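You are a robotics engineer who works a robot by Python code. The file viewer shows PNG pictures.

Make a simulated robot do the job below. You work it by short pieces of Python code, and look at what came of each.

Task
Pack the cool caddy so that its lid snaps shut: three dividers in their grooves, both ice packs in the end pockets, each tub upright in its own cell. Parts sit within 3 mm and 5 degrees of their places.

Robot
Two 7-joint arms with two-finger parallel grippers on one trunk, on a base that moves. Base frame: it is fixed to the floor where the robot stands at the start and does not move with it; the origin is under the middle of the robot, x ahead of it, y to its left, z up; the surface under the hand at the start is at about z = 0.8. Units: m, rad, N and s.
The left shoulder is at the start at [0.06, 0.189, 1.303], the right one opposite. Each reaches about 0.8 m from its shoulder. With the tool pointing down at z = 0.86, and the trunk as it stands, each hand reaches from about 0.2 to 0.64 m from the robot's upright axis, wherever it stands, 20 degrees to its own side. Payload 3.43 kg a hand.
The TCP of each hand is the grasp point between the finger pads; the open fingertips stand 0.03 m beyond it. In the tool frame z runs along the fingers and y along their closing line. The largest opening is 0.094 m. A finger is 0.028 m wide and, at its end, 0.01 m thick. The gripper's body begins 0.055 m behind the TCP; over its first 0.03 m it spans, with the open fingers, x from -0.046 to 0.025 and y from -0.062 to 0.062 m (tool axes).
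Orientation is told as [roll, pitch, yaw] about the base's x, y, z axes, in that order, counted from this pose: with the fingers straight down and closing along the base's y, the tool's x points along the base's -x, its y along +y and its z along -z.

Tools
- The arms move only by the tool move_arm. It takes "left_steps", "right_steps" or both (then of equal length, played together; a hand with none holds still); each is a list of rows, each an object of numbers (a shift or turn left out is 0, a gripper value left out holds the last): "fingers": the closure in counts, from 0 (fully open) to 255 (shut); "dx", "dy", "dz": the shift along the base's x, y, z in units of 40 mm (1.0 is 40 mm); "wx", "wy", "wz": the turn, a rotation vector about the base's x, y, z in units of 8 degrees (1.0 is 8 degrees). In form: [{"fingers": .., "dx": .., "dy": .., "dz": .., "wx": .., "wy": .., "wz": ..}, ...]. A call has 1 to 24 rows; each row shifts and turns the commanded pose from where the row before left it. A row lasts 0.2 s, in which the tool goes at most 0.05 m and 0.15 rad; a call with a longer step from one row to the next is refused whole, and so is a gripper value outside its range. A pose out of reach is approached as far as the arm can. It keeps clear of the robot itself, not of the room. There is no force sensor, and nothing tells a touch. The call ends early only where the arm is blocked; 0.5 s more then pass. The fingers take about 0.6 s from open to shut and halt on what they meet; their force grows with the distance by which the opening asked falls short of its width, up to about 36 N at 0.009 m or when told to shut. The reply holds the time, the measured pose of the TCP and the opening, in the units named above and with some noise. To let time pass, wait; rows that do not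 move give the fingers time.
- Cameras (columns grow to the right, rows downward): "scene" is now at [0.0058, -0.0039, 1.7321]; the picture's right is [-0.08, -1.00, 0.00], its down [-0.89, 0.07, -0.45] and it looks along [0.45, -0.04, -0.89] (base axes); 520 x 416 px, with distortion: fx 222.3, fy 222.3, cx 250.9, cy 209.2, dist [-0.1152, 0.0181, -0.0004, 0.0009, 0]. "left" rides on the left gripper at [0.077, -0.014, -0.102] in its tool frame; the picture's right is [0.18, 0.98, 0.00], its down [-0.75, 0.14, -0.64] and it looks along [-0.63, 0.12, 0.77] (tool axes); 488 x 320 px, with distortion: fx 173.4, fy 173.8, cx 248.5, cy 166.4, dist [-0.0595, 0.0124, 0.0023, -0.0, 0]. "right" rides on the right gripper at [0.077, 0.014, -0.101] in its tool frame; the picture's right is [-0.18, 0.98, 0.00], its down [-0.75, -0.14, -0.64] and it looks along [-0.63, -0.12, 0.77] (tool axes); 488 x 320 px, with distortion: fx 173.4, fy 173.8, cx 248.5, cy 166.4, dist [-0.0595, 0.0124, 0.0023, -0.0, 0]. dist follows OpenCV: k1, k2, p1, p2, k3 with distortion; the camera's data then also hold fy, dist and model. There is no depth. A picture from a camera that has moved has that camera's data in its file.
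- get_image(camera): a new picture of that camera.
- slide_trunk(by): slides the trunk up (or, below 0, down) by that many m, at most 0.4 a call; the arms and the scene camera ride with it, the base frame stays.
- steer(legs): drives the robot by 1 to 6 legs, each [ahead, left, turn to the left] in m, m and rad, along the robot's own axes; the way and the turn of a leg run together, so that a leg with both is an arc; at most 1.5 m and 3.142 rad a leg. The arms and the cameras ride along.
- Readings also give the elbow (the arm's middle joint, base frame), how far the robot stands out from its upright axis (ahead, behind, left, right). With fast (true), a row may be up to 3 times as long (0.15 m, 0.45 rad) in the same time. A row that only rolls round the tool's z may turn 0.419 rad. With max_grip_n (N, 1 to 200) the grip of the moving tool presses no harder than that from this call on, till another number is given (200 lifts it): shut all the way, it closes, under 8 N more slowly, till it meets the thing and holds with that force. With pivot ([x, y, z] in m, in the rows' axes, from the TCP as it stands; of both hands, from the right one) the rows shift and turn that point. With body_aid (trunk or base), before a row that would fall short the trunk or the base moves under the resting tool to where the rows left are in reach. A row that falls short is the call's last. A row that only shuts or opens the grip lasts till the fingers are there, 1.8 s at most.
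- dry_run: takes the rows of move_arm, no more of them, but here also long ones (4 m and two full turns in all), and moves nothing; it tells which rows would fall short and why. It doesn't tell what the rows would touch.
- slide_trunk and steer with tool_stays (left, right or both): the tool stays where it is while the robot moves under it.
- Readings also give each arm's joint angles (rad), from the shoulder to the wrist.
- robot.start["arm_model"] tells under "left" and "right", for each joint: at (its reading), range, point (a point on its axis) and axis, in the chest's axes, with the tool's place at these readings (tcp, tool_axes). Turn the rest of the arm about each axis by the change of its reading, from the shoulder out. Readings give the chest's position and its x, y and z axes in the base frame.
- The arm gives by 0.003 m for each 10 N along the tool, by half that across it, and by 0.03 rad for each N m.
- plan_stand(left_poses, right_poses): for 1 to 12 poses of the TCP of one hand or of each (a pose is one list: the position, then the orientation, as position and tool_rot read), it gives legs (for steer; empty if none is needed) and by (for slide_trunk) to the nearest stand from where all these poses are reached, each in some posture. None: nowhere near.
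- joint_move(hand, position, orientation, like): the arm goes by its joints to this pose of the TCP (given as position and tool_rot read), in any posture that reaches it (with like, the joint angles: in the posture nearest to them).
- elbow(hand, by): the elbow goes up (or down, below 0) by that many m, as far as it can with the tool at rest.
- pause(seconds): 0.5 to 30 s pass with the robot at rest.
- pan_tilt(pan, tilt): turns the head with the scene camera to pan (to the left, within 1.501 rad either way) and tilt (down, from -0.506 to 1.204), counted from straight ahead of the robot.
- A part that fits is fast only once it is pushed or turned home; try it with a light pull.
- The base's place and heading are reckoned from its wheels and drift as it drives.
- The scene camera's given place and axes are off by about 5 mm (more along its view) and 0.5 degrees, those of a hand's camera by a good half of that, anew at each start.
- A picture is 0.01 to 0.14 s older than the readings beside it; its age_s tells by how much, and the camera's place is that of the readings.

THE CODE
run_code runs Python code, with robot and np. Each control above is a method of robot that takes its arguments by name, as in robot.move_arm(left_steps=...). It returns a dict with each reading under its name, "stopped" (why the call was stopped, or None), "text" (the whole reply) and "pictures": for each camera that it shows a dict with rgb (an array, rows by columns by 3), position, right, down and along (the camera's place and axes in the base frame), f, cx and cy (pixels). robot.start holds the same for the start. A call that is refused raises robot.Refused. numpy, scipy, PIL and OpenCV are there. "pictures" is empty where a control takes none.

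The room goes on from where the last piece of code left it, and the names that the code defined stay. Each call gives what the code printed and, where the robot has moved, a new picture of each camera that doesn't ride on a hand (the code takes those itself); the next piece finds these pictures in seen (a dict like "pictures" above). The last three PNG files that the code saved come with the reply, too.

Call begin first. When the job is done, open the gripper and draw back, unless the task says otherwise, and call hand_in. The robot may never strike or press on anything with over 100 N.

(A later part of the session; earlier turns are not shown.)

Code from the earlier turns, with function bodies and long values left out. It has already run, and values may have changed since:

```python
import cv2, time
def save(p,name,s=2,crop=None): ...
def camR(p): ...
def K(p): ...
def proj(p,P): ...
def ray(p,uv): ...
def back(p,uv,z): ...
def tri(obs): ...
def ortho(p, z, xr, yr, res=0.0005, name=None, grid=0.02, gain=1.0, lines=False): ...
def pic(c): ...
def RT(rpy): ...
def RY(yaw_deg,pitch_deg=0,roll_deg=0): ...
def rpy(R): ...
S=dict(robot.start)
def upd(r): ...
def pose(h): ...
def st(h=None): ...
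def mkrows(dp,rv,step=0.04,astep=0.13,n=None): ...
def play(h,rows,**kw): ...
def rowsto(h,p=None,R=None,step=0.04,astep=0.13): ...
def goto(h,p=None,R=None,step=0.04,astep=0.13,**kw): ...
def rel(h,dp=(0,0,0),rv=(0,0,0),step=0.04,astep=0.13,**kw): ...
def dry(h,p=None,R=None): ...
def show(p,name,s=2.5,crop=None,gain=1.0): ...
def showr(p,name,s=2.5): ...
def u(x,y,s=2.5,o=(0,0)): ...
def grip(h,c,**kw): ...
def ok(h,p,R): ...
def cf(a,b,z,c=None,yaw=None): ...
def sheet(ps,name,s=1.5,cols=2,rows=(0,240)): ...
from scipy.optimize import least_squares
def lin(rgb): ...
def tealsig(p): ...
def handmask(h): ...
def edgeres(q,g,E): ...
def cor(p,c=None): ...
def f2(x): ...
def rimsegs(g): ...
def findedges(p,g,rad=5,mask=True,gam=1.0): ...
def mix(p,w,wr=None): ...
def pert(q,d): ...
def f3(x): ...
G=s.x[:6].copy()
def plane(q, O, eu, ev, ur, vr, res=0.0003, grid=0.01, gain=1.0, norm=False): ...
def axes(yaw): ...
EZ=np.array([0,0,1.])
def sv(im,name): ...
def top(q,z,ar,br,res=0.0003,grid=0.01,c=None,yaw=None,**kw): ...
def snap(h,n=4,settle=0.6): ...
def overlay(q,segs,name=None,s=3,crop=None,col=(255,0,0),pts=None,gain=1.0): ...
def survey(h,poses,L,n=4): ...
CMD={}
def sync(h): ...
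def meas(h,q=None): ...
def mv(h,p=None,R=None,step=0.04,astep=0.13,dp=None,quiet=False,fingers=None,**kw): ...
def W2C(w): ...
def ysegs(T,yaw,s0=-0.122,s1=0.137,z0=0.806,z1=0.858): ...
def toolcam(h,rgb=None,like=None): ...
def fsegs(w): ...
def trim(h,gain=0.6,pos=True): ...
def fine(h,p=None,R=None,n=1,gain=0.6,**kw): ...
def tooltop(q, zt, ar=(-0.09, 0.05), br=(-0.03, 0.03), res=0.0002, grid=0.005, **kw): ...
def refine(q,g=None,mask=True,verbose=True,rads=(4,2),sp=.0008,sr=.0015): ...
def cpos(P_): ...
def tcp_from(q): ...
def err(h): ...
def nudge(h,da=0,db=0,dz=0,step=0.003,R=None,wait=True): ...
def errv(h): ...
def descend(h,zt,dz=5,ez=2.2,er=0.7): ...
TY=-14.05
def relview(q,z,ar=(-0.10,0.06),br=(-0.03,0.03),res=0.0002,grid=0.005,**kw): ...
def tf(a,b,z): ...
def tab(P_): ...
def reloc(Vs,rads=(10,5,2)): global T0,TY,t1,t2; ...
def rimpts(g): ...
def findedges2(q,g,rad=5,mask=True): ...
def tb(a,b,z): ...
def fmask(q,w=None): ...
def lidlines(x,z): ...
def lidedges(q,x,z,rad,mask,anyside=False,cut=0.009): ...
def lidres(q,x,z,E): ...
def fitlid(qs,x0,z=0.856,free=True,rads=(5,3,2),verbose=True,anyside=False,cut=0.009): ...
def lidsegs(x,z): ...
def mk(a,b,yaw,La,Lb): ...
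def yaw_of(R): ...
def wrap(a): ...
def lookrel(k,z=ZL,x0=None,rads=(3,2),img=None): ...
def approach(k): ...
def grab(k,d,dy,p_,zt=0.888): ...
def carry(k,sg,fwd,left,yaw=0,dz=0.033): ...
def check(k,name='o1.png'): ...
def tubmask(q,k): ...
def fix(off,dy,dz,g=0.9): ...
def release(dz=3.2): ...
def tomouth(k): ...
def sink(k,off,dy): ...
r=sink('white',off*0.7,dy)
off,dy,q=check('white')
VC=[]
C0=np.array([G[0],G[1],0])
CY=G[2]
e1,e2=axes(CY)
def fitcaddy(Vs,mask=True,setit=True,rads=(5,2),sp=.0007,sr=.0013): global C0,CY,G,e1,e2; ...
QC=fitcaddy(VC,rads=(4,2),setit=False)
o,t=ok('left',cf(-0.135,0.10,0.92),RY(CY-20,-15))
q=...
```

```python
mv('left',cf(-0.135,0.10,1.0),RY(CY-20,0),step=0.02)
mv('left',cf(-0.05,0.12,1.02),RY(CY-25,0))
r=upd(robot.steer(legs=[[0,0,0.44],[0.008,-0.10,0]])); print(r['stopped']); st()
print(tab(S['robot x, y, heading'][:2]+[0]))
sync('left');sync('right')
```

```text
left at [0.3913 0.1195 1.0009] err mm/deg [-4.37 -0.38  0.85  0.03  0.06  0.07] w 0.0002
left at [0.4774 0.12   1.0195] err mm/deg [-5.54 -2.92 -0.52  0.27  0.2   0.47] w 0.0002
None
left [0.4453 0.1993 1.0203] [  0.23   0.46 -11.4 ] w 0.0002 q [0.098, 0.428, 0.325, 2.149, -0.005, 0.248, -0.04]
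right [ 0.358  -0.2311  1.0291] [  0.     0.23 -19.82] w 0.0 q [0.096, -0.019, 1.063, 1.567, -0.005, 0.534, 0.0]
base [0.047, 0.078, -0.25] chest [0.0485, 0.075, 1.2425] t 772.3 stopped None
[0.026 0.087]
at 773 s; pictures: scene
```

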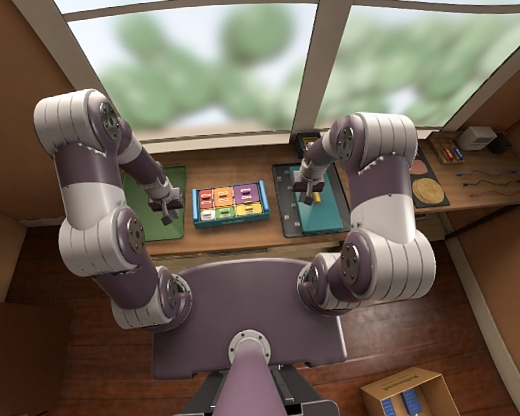

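```python
VC=[]
mv('left',cf(0.01,0.160,0.99),RY(CY,12)); VC.append(snap('left'))
mv('left',cf(0.03,0.155,0.97),RY(CY,12)); VC.append(snap('left'))
mv('left',cf(0.0,0.27,1.0),RY(CY,8))
mv('right',cf(0.01,-0.160,0.99),RY(CY,12)); VC.append(snap('right'))
mv('right',cf(0.03,-0.155,0.97),RY(CY,12)); VC.append(snap('right'))
QC=reloc(VC,rads=(8,5,3,2))
sv(np.hstack([overlay(QC[1],rimsegs(G)[:4],None,2.5,(0,0,320,200)),overlay(QC[3],rimsegs(G)[:4],None,2.5,(170,0,488,200))]),'o1.png')
VLid=[]
mv('right',tf(-0.02,-0.15,1.04),RY(TY,8)); VLid.append(snap('right'))
mv('right',tf(-0.005,-0.14,1.04),RY(TY-90,0)); VLid.append(snap('right'))
mv('right',tf(-0.005,-0.14,1.04),RY(TY+0,0))
mv('right',tf(-0.005,-0.14,1.04),RY(TY+90,0)); VLid.append(snap('right'))
sheet(VLid,'sh.png')
```

```text
left at [0.5497 0.1502 0.991 ] err mm/deg [ 0.04 -0.31  0.98 -0.05  0.13 -0.11] w 0.0002
left at [0.5675 0.1407 0.9693] err mm/deg [-0.72 -0.96 -0.69 -0.05  0.1  -0.13] w 0.0002
left at [0.5626 0.2576 0.9973] err mm/deg [ 1.36 -2.68 -2.65  0.09  0.23 -0.2 ] w 0.0002
right at [ 0.4867 -0.1619  0.9925] err mm/deg [-0.5   1.51  2.5   0.22  0.07  0.03] w 0.0
right at [ 0.5078 -0.1624  0.9713] err mm/deg [-0.04 -0.06  1.34  0.16  0.07 -0.02] w 0.0
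caddy [  0.51    -0.0009 -10.9139] change [1.44 3.63 0.33] [[20, 26, 10, 0], [29, 7, 12, 0], [27, 27, 0, 9, 4], [33, 8, 0, 12, 7]] 0.4
right at [ 0.4084 -0.3724  1.0393] err mm/deg [-1.45  1.59 -0.68 -0.02  0.02 -0.08] w 0.0
right at [ 0.4272 -0.3659  1.0399] err mm/deg [ 0.43  1.98 -0.12 -0.12  0.15 -0.03] w 0.0
right at [ 0.4252 -0.367   1.0403] err mm/deg [-1.57  0.93  0.26 -0.08 -0.23  0.28] w 0.0
right at [ 0.4277 -0.3671  1.0392] err mm/deg [ 0.86  0.78 -0.8   0.29  0.3   0.08] w 0.0
at 796 s; pictures: scene, o1.png, sh.png
```

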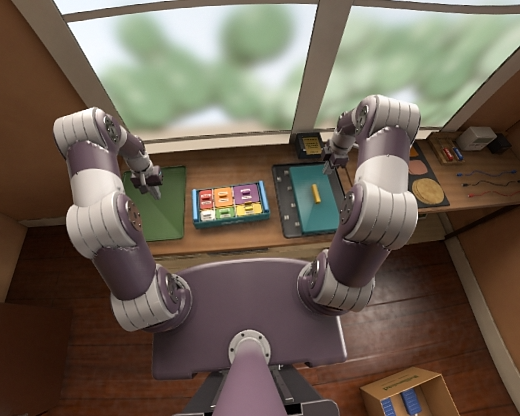

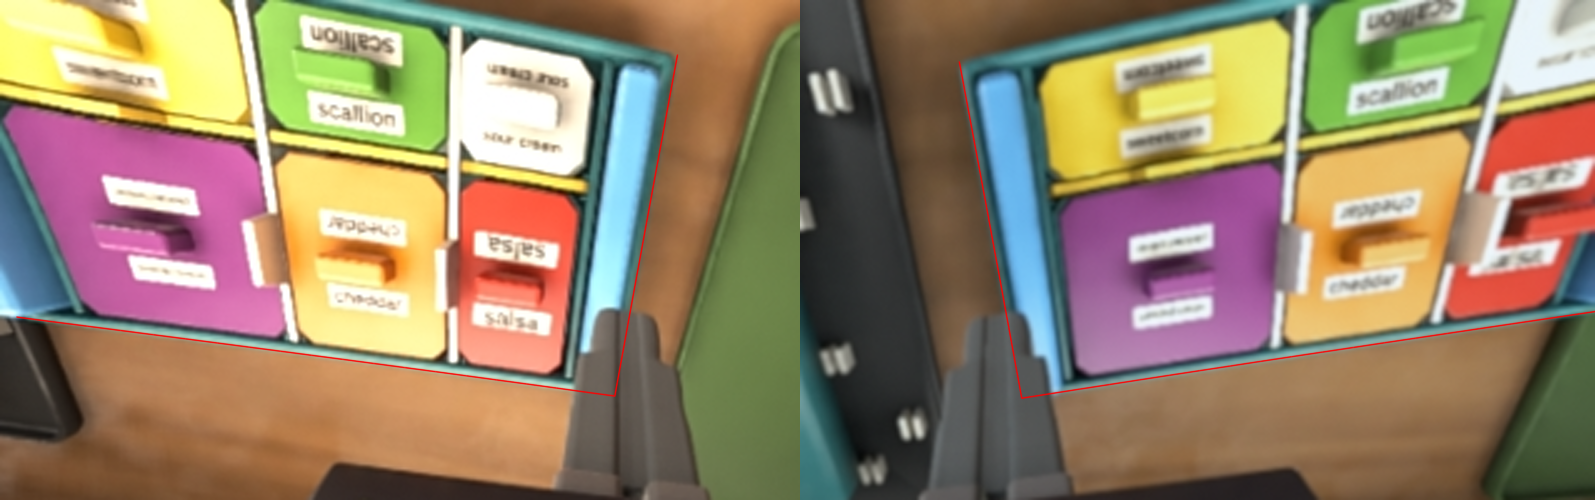

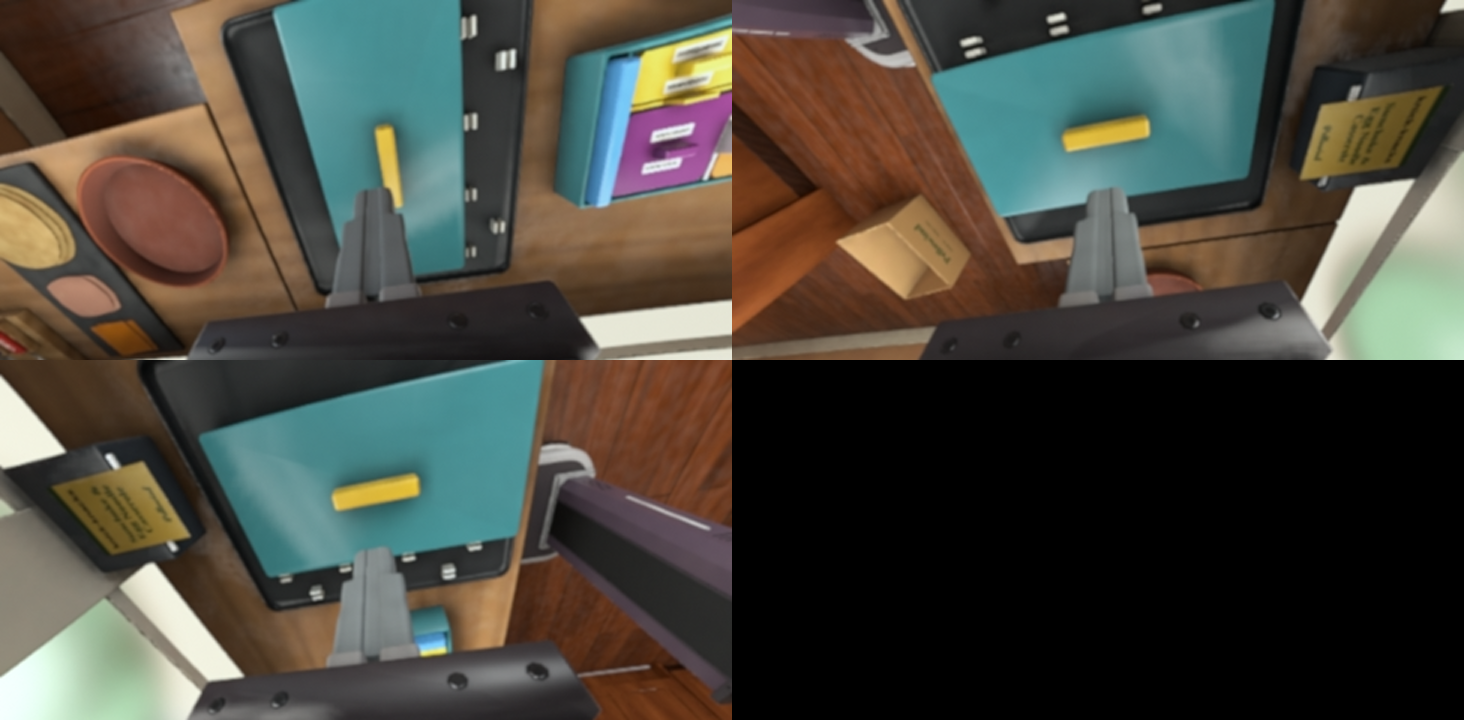

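```python
c=tf(-0.007,-0.141,0); XL=np.array([c[0],c[1],TY,0.328,0.1695]); ZLID=0.841
ms=[fmask(q) for q in VLid]; nq=len(VLid); y=np.r_[XL,ZLID,np.zeros(6*nq)]
for rad in (5,3,2):
    Es=[lidedges(pert(q,d),y[:5],y[5],rad,m,cut=0.012)[::2] for q,m,d in zip(VLid,ms,y[6:].reshape(nq,6))]
    def ff(y): 
        Dd=y[6:].reshape(nq,6)
        return np.concatenate([lidres(pert(q,d),y[:5],y[5],E)/0.4 for q,E,d in zip(VLid,Es,Dd)]+[(Dd/np.array([.0007]*3+[.0013]*3)).ravel(),[(y[5]-0.841)/0.003]])
    s=least_squares(ff,y,loss='soft_l1',x_scale=np.r_[.001,.001,1,[.001]*(3+6*nq)]); y=s.x
    print(np.round(y[:6],4),[np.bincount([e[0] for e in E],minlength=4).tolist() for E in Es],np.std(s.fun))
XL=y[:5].copy(); ZLID=y[5]; QL=[pert(q,d) for q,d in zip(VLid,y[6:].reshape(nq,6))]
sv(np.vstack([np.hstack([top(q,z,(-0.06,0.06),(-0.03,0.03),res=0.0003,grid=0.01,c=XL[:2],yaw=XL[2]) for q in QL]) for z in (0.858,0.866)]),'o1.png')
```

```text
[  0.426   -0.3666 -14.1509   0.3296   0.172    0.8401] [[7, 0, 47, 33], [25, 24, 45, 32], [25, 24, 33, 39]] 1.8672602195697048
[  0.4262  -0.3665 -14.1651   0.3293   0.172    0.8403] [[7, 0, 47, 34], [25, 25, 42, 33], [25, 25, 33, 39]] 1.098748813397507
[  0.4262  -0.3666 -14.2027   0.3292   0.1718   0.8403] [[7, 0, 47, 34], [25, 25, 42, 33], [25, 25, 33, 40]] 0.7932900411441217
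at 796 s; pictures: o1.png
```

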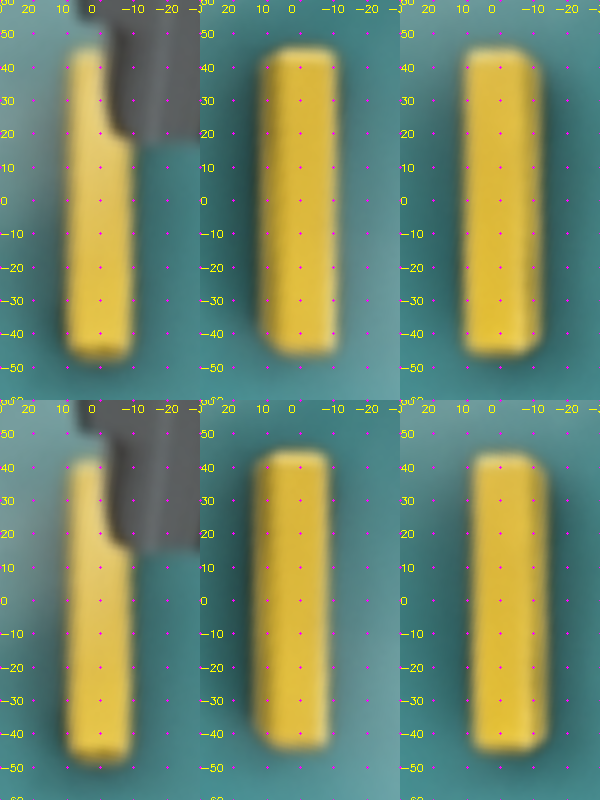

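```python
gl=np.r_[XL[:2],0.8735]
mv('right',gl+EZ*0.10,RY(XL[2]+30),fingers=W2C(0.036))
mv('right',gl+EZ*0.05,RY(XL[2]),step=0.02)
def lidrel(z,x0,rads=(3,2)):
    q=snap('right'); p_,R_=tcp_from(q); x=fitlid([q],x0,z,free=False,rads=rads,cut=0.012); a,b=axes(yaw_of(R_)); d=np.r_[x[:2],0]-p_
    print('  lid rel tool: fwd %.2f left %.2f yaw %.2f  tcp z %.4f'%(d@a*1000,d@b*1000,wrap(x[2]-yaw_of(R_)),p_[2]))
    return q,x,np.r_[d[:2],0],wrap(x[2]-yaw_of(R_)),p_
q,x,d,dy,p_=lidrel(ZLID,XL)
sv(np.hstack([relview(q,z,(-0.06,0.06),(-0.03,0.03)) for z in (0.8405,0.863)]),'o1.png')
overlay(q,lidsegs(x,ZLID),'o2.png',2.5)
```

```text
right at [ 0.4256 -0.3659  0.9729] err mm/deg [-0.68  0.73 -0.61  0.27  0.05 -0.02] w 0.036
right at [ 0.4251 -0.3643  0.9229] err mm/deg [-1.18  2.3  -0.6   0.26 -0.29  0.04] w 0.036
lid [  0.4263  -0.3666 -14.3216   0.3292   0.1718] [[0, 0, 59, 52]] 0.75
  lid rel tool: fwd 1.80 left -1.94 yaw -0.32  tcp z 0.9232
at 800 s; pictures: scene, o1.png, o2.png
```

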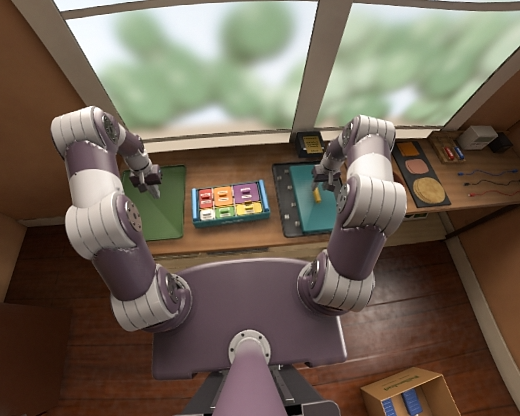

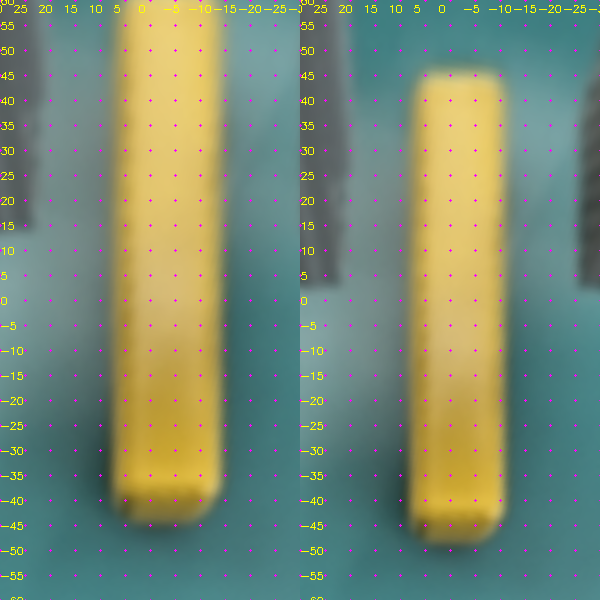

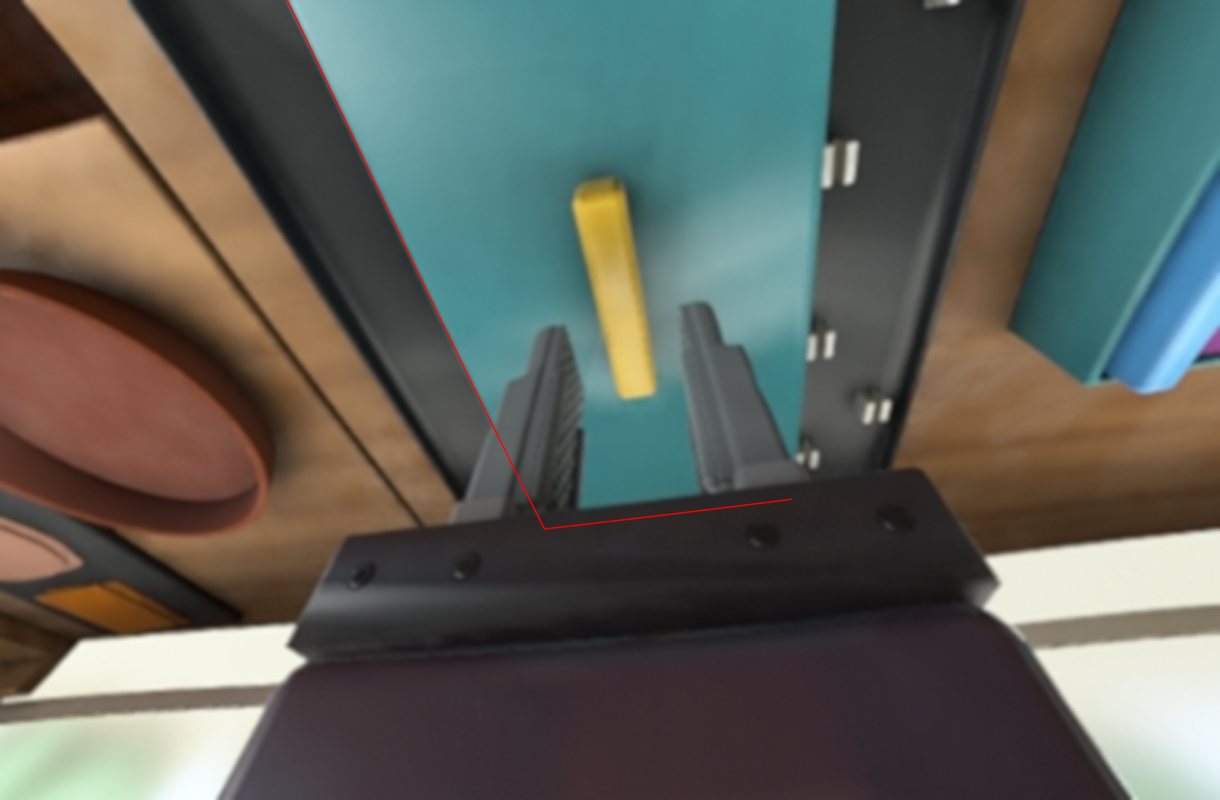

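```python
a,b=axes(XL[2])
mv('right',CMD['right'][0]*[1,1,0]+a*0.0012-b*0.0026+EZ*0.885,RY(XL[2]-0.2),step=0.012)
mv('right',dp=[0,0,0.874-0.885],step=0.005)
q,x,d,dy,p_=lidrel(ZLID,XL); i1=relview(q,0.863,(-0.06,0.06),(-0.03,0.03))
print(errv('right'))
if abs(d@b*1000-1)>1.2: mv('right',dp=b*(d@b-0.001)*0.9)
grip('right',W2C(0.025)); grip('right',255); print(S['right_gripper_width'])
q,x,d,dy,p_=lidrel(ZLID,XL); i2=relview(q,0.863,(-0.06,0.06),(-0.03,0.03)); DZL=p_[2]-ZLID
mv('right',dp=[0,0,0.015],step=0.005)
q=snap('right'); i3=relview(q,tcp_from(q)[0][2]-DZL+0.0227,(-0.06,0.06),(-0.03,0.03))
sv(np.hstack([i1,i2,i3]),'o1.png')
```

```text
right at [ 0.4269 -0.3692  0.884 ] err mm/deg [ 0.1   0.22 -0.96  0.24 -0.15 -0.12] w 0.036
right at [ 0.4261 -0.3686  0.8748] err mm/deg [-0.63  0.81  0.75  0.24 -0.24 -0.08] w 0.036
lid [  0.4263  -0.3666 -14.137    0.3292   0.1718] [[0, 0, 50, 50]] 0.34
  lid rel tool: fwd -0.61 left 2.03 yaw 0.35  tcp z 0.8750
(array([-0.43852275,  0.72677663,  1.03773723]), array([ 0.22863553, -0.25766986, -0.08309329]))
0.0176
lid [  0.426   -0.3675 -14.6086   0.3292   0.1718] [[0, 0, 50, 59]] 0.51
  lid rel tool: fwd 0.18 left 0.72 yaw -0.22  tcp z 0.8745
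right at [ 0.4244 -0.3677  0.8884] err mm/deg [-2.42  1.73 -0.57 -0.07 -0.02 -0.13] w 0.0176
at 806 s; pictures: scene, o1.png
```

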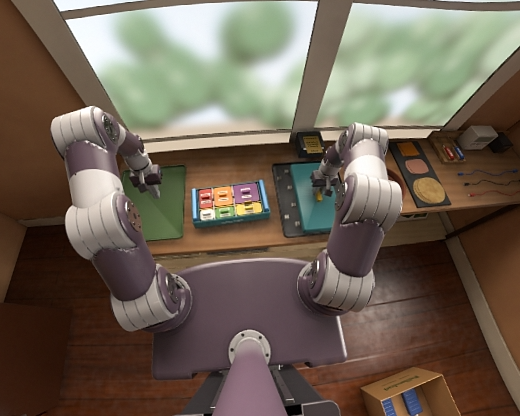

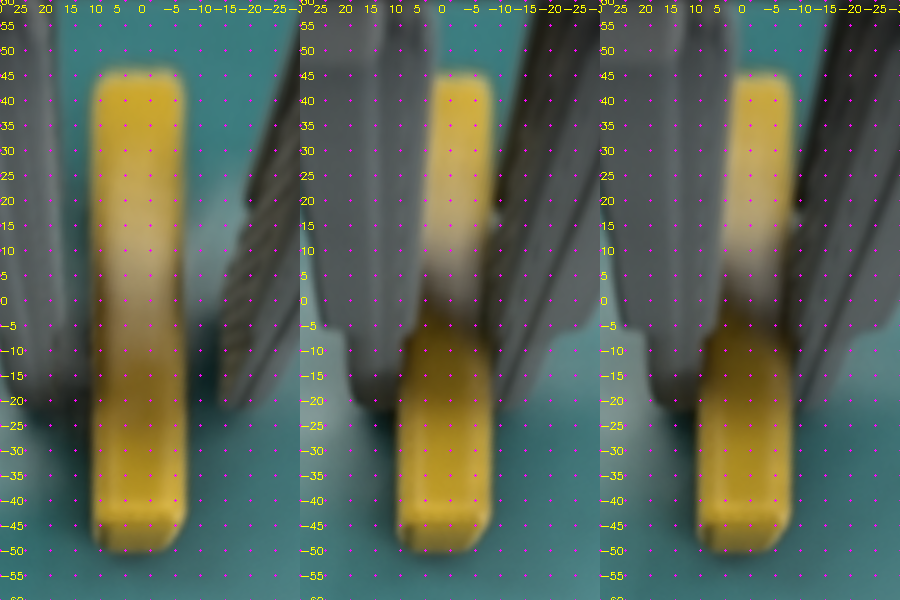

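```python
mv('right',dp=[0,0,0.095],step=0.02)
YL=CY+90+0.2
mv('right',cf(0,-0.0004,0.984),RY(YL),step=0.02,astep=0.09)
fine('right',cf(0,-0.0004,0.962),n=1,step=0.01,gain=0.6)
mv('left',cf(-0.07,0.235,0.97),RY(CY,8))
ql=snap('left'); qr=snap('right'); print(cpos(ql['position']))
p_,R_=tcp_from(qr); print(cpos(p_),np.degrees(rpy(R_)))
show(ql,'l.png');show(qr,'r.png',2)
```

```text
right at [ 0.4253 -0.3687  0.9843] err mm/deg [-1.43  0.67  0.3  -0.04  0.04 -0.14] w 0.0176
right at [ 0.5099 -0.0008  0.9831] err mm/deg [-0.11  0.51 -0.89  0.33  0.17 -0.37] w 0.0176
  trim [-1.    2.11  0.07] [0.13 0.08 0.04]
right at [ 0.5099 -0.0005  0.9624] err mm/deg [-0.09  0.78  0.37  0.14  0.2  -0.  ] w 0.0176
left at [0.4859 0.2392 0.97  ] err mm/deg [ 0.09 -3.97  0.02 -0.03 -0.33 -0.08] w 0.0002
[-0.1305  0.2169  1.0807]
[-0.0003  0.0004  0.9624] [ 0.14873564 -0.09472573 79.27821576]
at 817 s; pictures: scene, l.png, r.png
```

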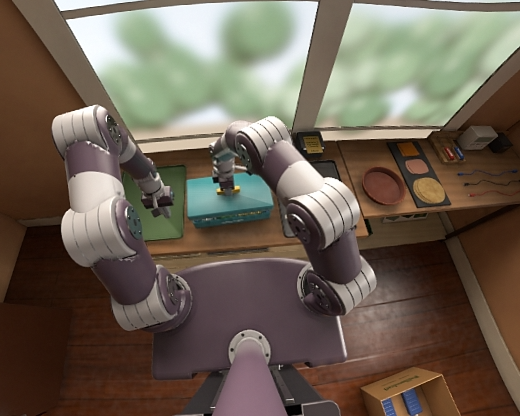

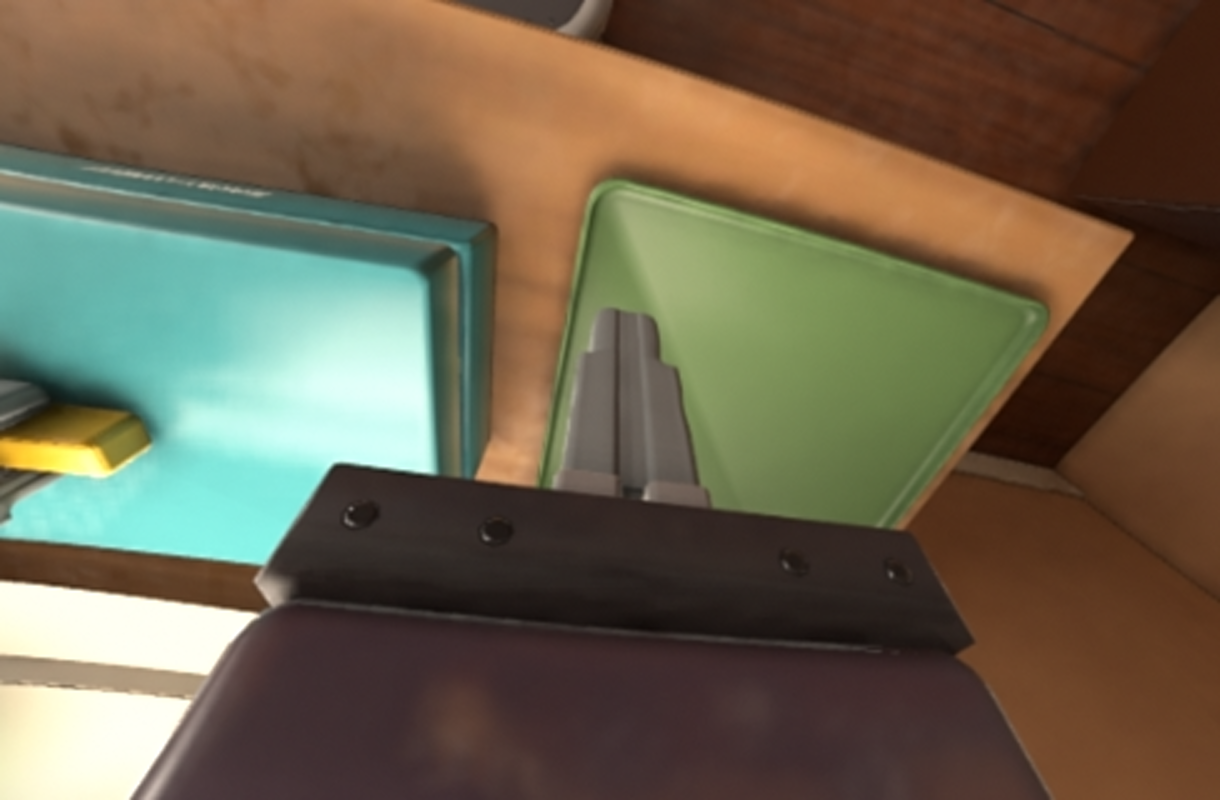

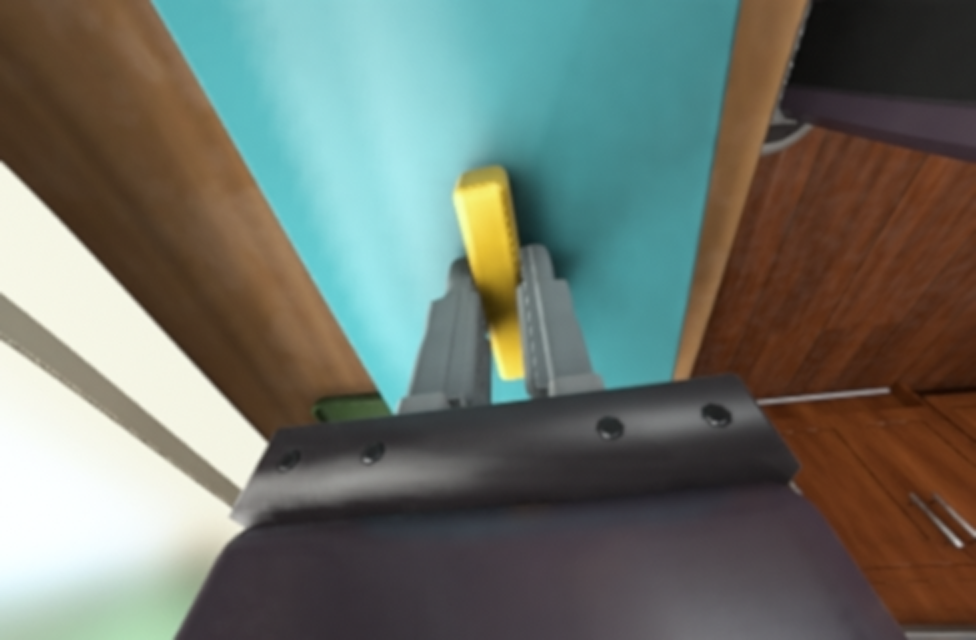

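```python
descend('right',0.937,9,ez=3.5)
mv('left',cf(-0.07,0.215,0.945),RY(CY,10),step=0.015)
ql=snap('left'); qr=snap('right'); print(cpos(ql['position']))
p_,R_=tcp_from(qr); print(cpos(p_),np.degrees(rpy(R_)))
zt=p_[2]-DZL
sv(np.vstack([np.hstack([top(ql,z,(-0.105,-0.045),(0.06,0.185),res=0.0002,grid=0.005,gain=1.3) for z in zs]) for zs in ((0.80,0.861),(zt-0.036,zt))]),'o1.png')
show(ql,'l.png')
```

```text
pos [ 0.0008 -0.0009  0.9552] err a,b,z [ 0.78 -0.47  2.16] rot about a,b,z [ 0.1   0.09 -0.03] w 0.0176
  pos [ 0.0005 -0.001   0.9443] err a,b,z [ 0.46 -0.62  0.31] rot about a,b,z [ 0.14  0.13 -0.  ] w 0.0176
  pos [ 0.0003 -0.0008  0.9365] err a,b,z [ 0.34 -0.4  -0.54] rot about a,b,z [ 0.08  0.13 -0.01] w 0.0176
left at [0.4806 0.2211 0.9437] err mm/deg [-1.47 -2.42 -1.33  0.08 -0.16 -0.01] w 0.0002
[-0.1289  0.1975  1.0565]
[ 0.0003 -0.0008  0.9365] [ 0.13307453 -0.08458117 79.27865852]
at 823 s; pictures: scene, o1.png, l.png
```

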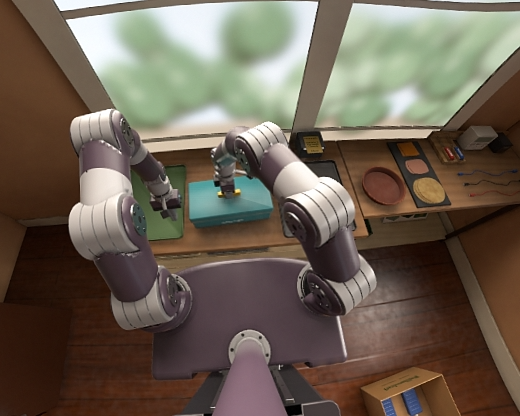

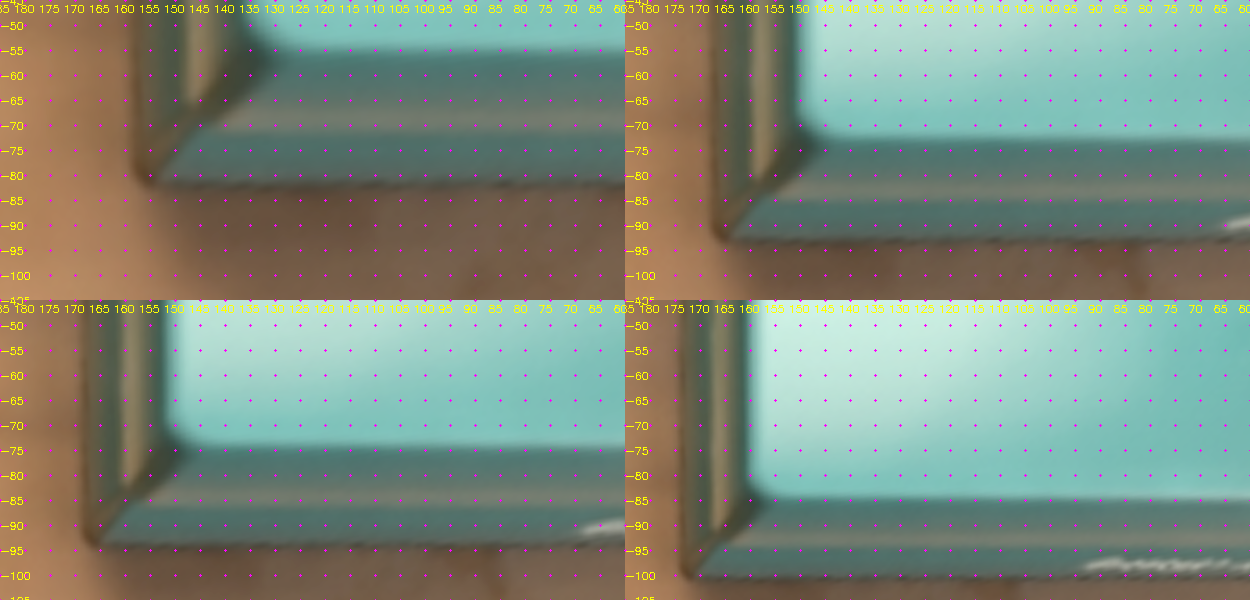

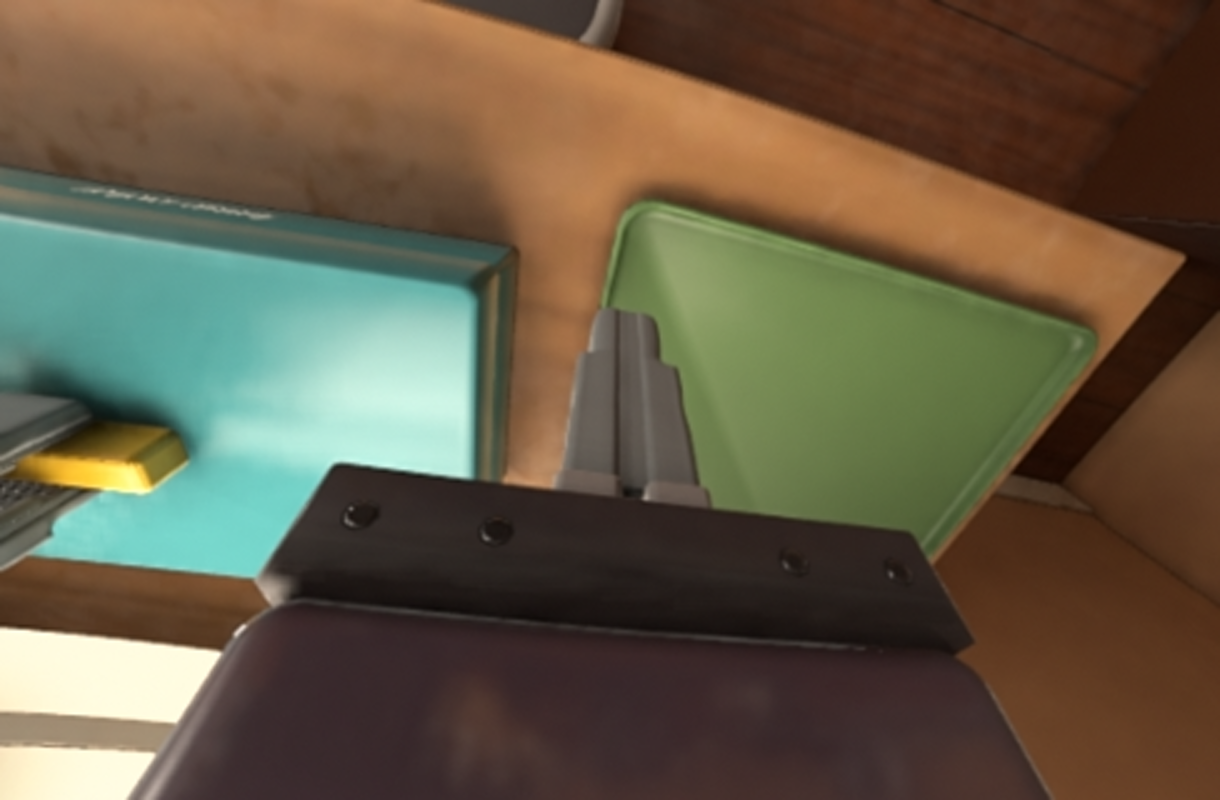

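```python
mv('left',cf(0.0,0.23,0.96),RY(CY-80,0))
o,t=ok('left',cf(0.052,0.195,0.95),RY(CY-158,0)); print(t)
if o:
    mv('left',cf(0.052,0.195,0.95),RY(CY-158,0))
    ql2=snap('left'); print(cpos(ql2['position']))
    sv(np.vstack([np.hstack([top(ql2,z,(0.045,0.105),(0.06,0.185),res=0.0002,grid=0.005,gain=1.5) for z in zs]) for zs in ((0.80,0.861),(zt-0.036,zt))]),'o1.png')
    show(ql2,'l.png')
```

```text
left at [0.5526 0.2227 0.96  ] err mm/deg [-1.   -2.27 -0.02 -0.38 -0.   -0.1 ] w 0.0002
every row is in reach
left at [0.5964 0.1791 0.9504] err mm/deg [-1.66 -1.63  0.41 -0.01  0.14 -0.37] w 0.0002
[0.1156 0.2357 1.0518]
at 829 s; pictures: scene, o1.png, l.png
```

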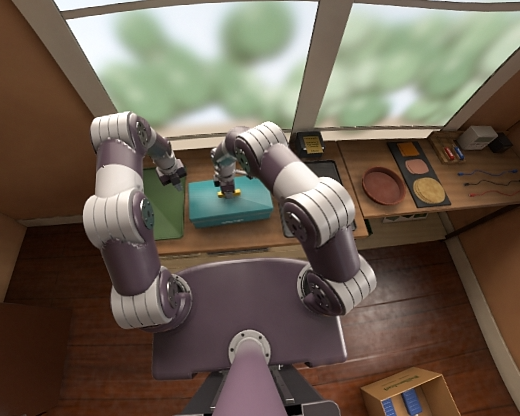

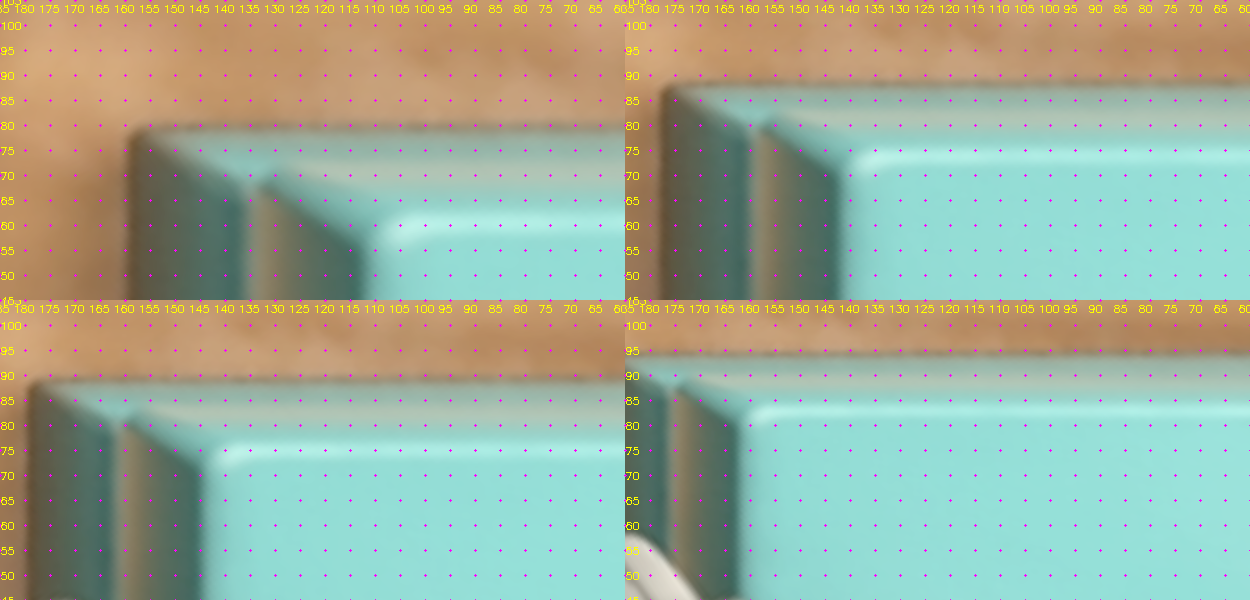

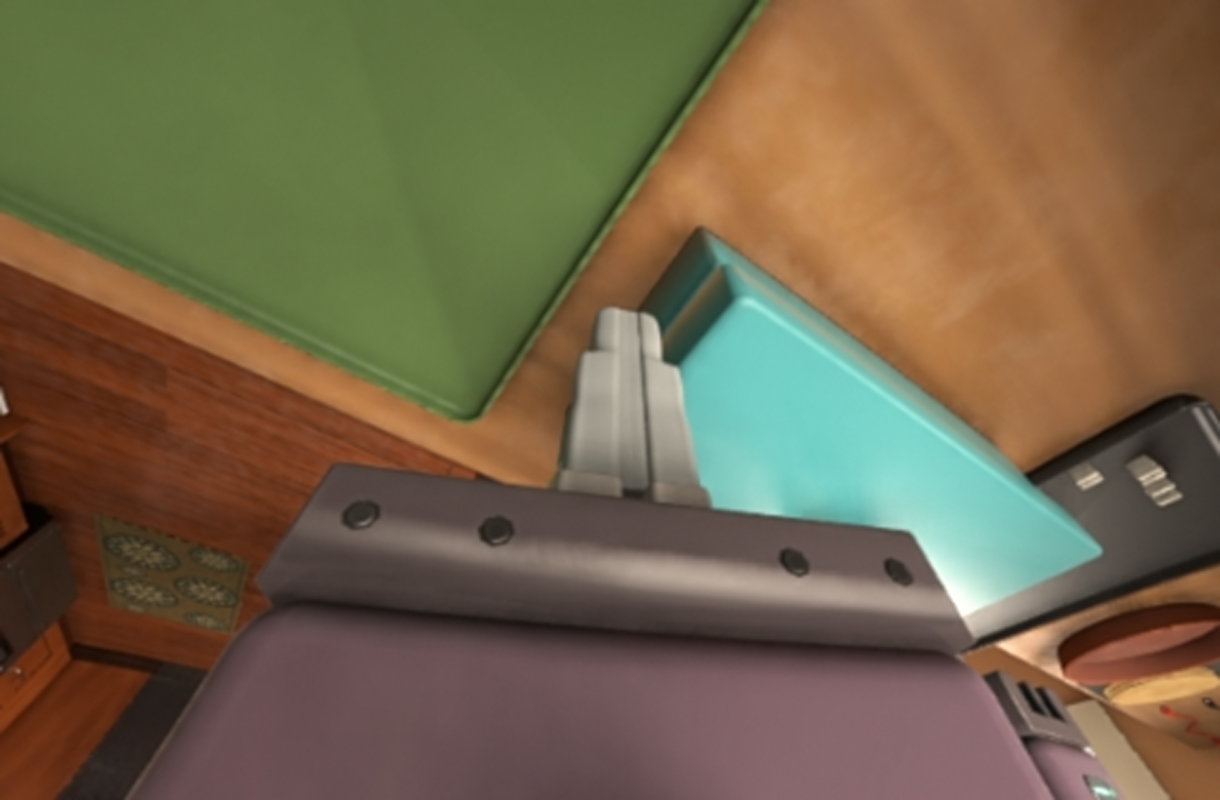

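```python
nudge('right',db=2.4,da=-0.2,dz=-1)
ql2=snap('left'); qr=snap('right'); p_,R_=tcp_from(qr); zt=p_[2]-DZL; print(cpos(p_),np.degrees(rpy(R_)))
sv(np.vstack([np.hstack([top(ql2,z,(0.045,0.105),(0.06,0.185),res=0.0002,grid=0.005,gain=1.5) for z in zs]) for zs in ((0.80,0.861),(zt-0.036,zt))]),'o1.png')
sv(np.vstack([top(ql2,z,(0.06,0.10),(-0.18,0.18),res=0.0003,grid=0.01,gain=1.3) for z in (0.80,zt-0.001)]),'o2.png')
```

```text
pos [-0.0011  0.0007  0.9359] err a,b,z [-0.93 -1.35 -0.14] rot about a,b,z [ 0.11  0.12 -0.01] w 0.0176
[-0.0011  0.0006  0.9359] [ 0.11674994 -0.11153181 79.2797754 ]
at 832 s; pictures: scene, o1.png, o2.png
```

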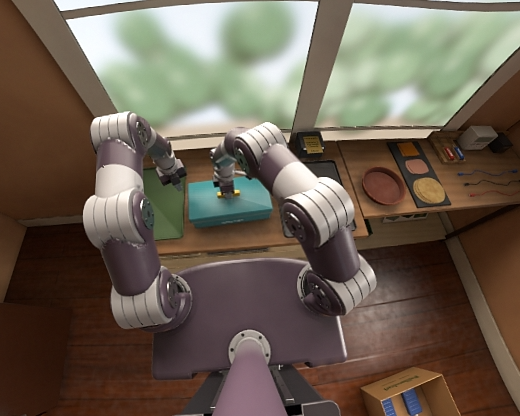

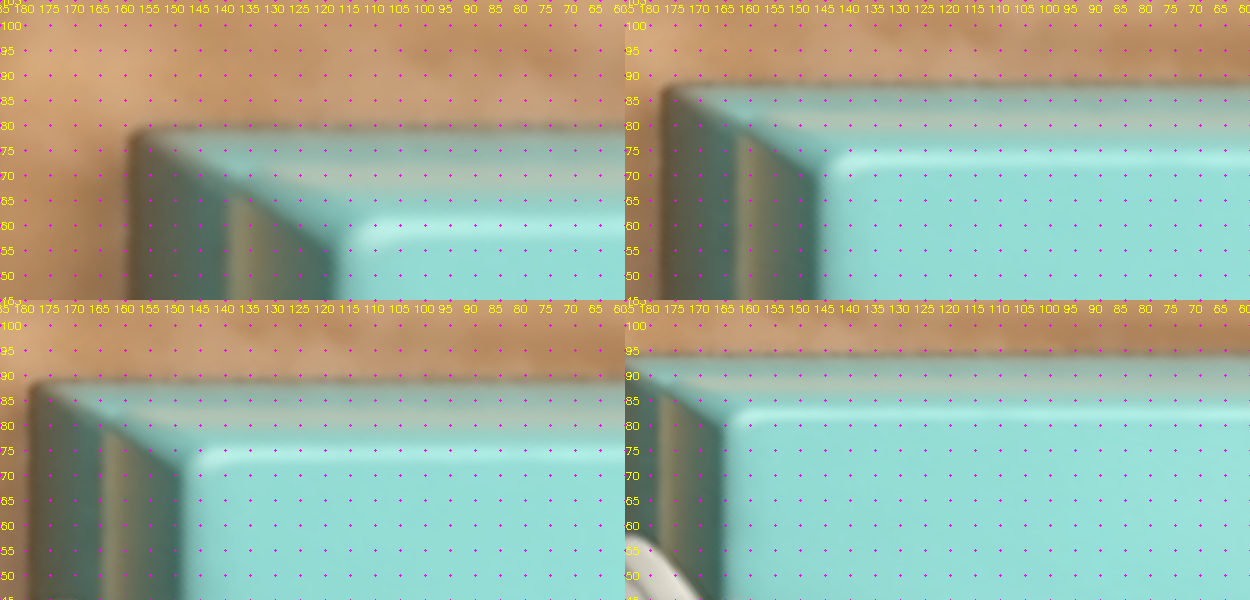

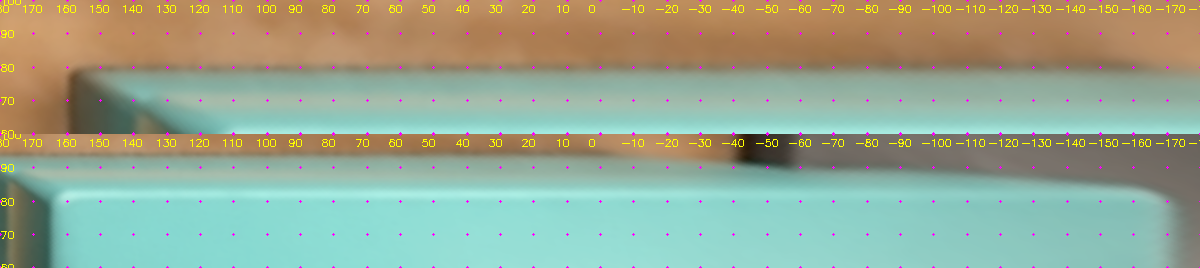

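```python
nudge('right',da=0.5,db=-0.2,dz=-2)
descend('right',0.912,2,ez=3.2,er=0.7)
ql2=snap('left'); qr=snap('right'); p_,R_=tcp_from(qr); zt=p_[2]-DZL; print(cpos(p_),np.degrees(rpy(R_)))
sv(np.vstack([np.hstack([top(ql2,z,(0.045,0.105),(0.06,0.185),res=0.0002,grid=0.005,gain=1.5) for z in zs]) for zs in ((0.80,0.861),(zt-0.036,zt))]),'o1.png')
sv(relview(qr,zt+0.0227,(-0.06,0.06),(-0.03,0.03)),'o2.png')
```

```text
pos [0.0007 0.0013 0.9331] err a,b,z [ 0.36 -0.53 -0.91] rot about a,b,z [ 0.11  0.1  -0.02] w 0.0176
  pos [0.0003 0.0019 0.9332] err a,b,z [0.01 0.12 1.16] rot about a,b,z [ 0.12  0.12 -0.02] w 0.0176
  pos [0.0005 0.0025 0.9302] err a,b,z [0.23 0.74 0.24] rot about a,b,z [ 0.09  0.15 -0.03] w 0.0176
  pos [0.0008 0.0013 0.9291] err a,b,z [ 0.45 -0.49  1.08] rot about a,b,z [ 0.11  0.1  -0.02] w 0.0176
  pos [0.0005 0.0012 0.9271] err a,b,z [ 0.19 -0.61  1.12] rot about a,b,z [ 0.12  0.11 -0.04] w 0.0176
  pos [0.0001 0.0008 0.923 ] err a,b,z [-0.2  -1.02 -1.05] rot about a,b,z [0.09 0.13 0.  ] w 0.0176
  pos [0.0014 0.0007 0.9208] err a,b,z [ 1.11 -1.15 -1.16] rot about a,b,z [0.13 0.23 0.05] w 0.0176
  pos [0.0023 0.0004 0.9207] err a,b,z [ 2.   -1.44  0.7 ] rot about a,b,z [ 0.12  0.18 -0.01] w 0.0176
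  pos [0.001  0.0018 0.92  ] err a,b,z [0.75 0.   2.01] rot about a,b,z [0.15 0.07 0.09] w 0.0175
  pos [0.0009 0.0017 0.92  ] err a,b,z [ 0.63 -0.13  4.04] rot about a,b,z [0.11 0.04 0.02] w 0.0175
contact
[0.0009 0.0017 0.92  ] [ 0.03818077 -0.10918554 79.30524759]
at 844 s; pictures: scene, o1.png, o2.png
```

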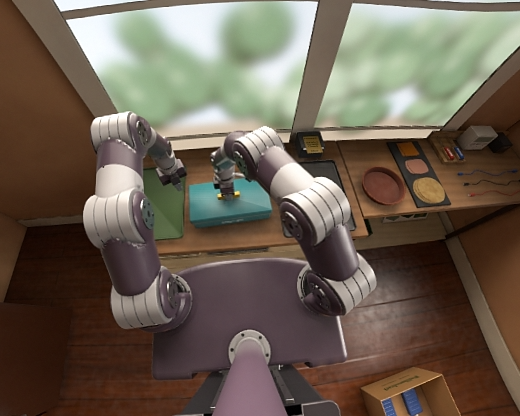

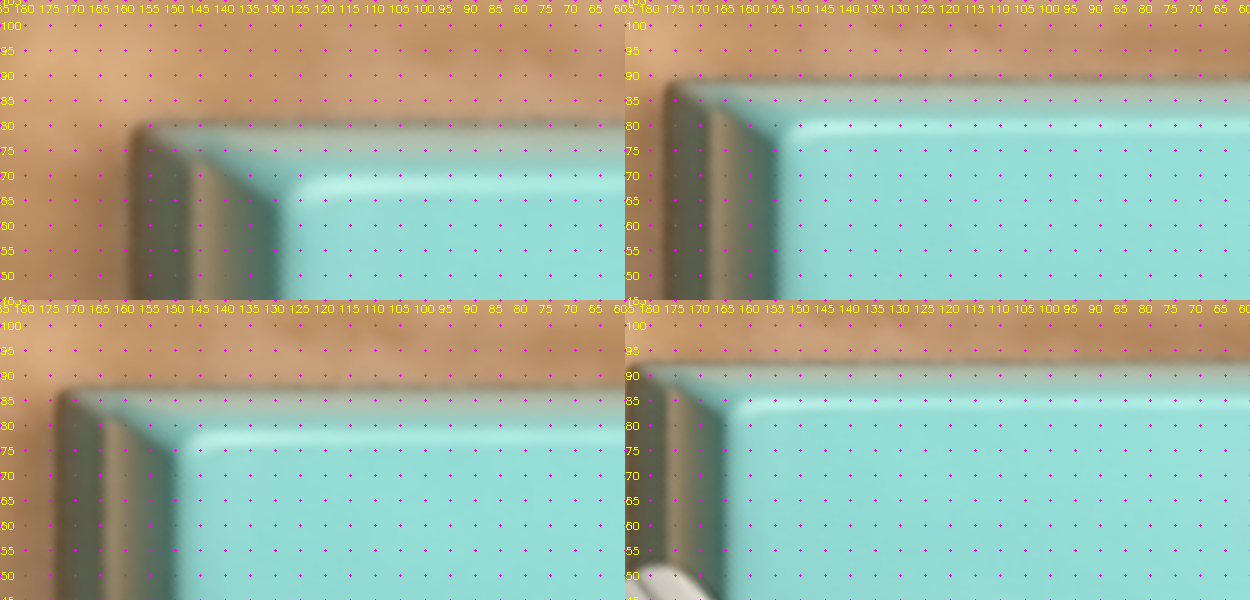

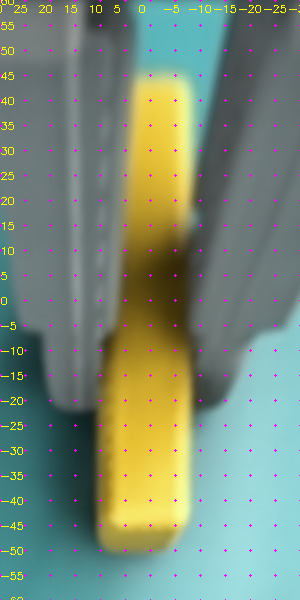

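```python
ref=ql2
def lidshift(q,r):
    # picture shift of the lid's corner against the caddy's foot, in the left camera
    out=[]
    for X in (cf(0.080,0.158,0.8858),cf(0.080,0.159,0.80)):
        c=np.round(proj(r,X)).astype(int); sl=(slice(c[1]-6,c[1]+7),slice(c[0]-6,c[0]+7))
        g0=cv2.cvtColor(r['rgb'],cv2.COLOR_RGB2GRAY).astype(np.float32); g1=cv2.cvtColor(q['rgb'],cv2.COLOR_RGB2GRAY).astype(np.float32)
        w=np.array([[1,0,c[0]-6],[0,1,c[1]-6]],np.float32); _,w=cv2.findTransformECC(g0[sl],g1,w,cv2.MOTION_TRANSLATION,(3,100,1e-6),None,1); out.append(np.round(w[:,2]-(c-6),2))
    return out
print('1 mm down =',np.round(proj(ref,cf(0.080,0.158,0.8848))-proj(ref,cf(0.080,0.158,0.8858)),2))
for i in range(5):
    o=nudge('right',dz=-2,step=0.001)
    print('    lid, foot shift px',lidshift(snap('left',settle=0),ref))
    if not o: break
qr=snap('right'); p_,R_=tcp_from(qr)
sv(relview(qr,p_[2]-DZL+0.0227,(-0.06,0.06),(-0.03,0.03)),'o2.png')
```

```text
1 mm down = [-0.2 -0.4]
  pos [0.001  0.0017 0.92  ] err a,b,z [ 0.66 -0.12  5.95] rot about a,b,z [ 0.18 -0.01  0.02] w 0.0175
    lid, foot shift px [array([ 0.48, -0.1 ]), array([ 0.3 , -0.17])]
  pos [0.0011 0.0015 0.9191] err a,b,z [ 0.85 -0.26  7.08] rot about a,b,z [-0.09 -0.04  0.01] w 0.0175
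    lid, foot shift px [array([-0.03, -0.44]), array([-0.02, -0.34])]
  pos [0.0012 0.0016 0.919 ] err a,b,z [ 0.89 -0.24  9.01] rot about a,b,z [-0.03  0.04  0.02] w 0.0175
    lid, foot shift px [array([ 0.58, -0.67]), array([ 0.28, -0.44])]
  pos [0.0012 0.0016 0.9189] err a,b,z [ 0.9  -0.24 10.92] rot about a,b,z [-0.03  0.04  0.02] w 0.0175
    lid, foot shift px [array([ 0.47, -1.33]), array([ 0.17, -0.99])]
  pos [0.0011 0.0016 0.919 ] err a,b,z [ 0.83 -0.23 13.03] rot about a,b,z [ 0.08 -0.09  0.07] w 0.0175
    lid, foot shift px [array([ 0.61, -1.33]), array([ 0.28, -1.04])]
at 852 s; pictures: scene, o2.png
```

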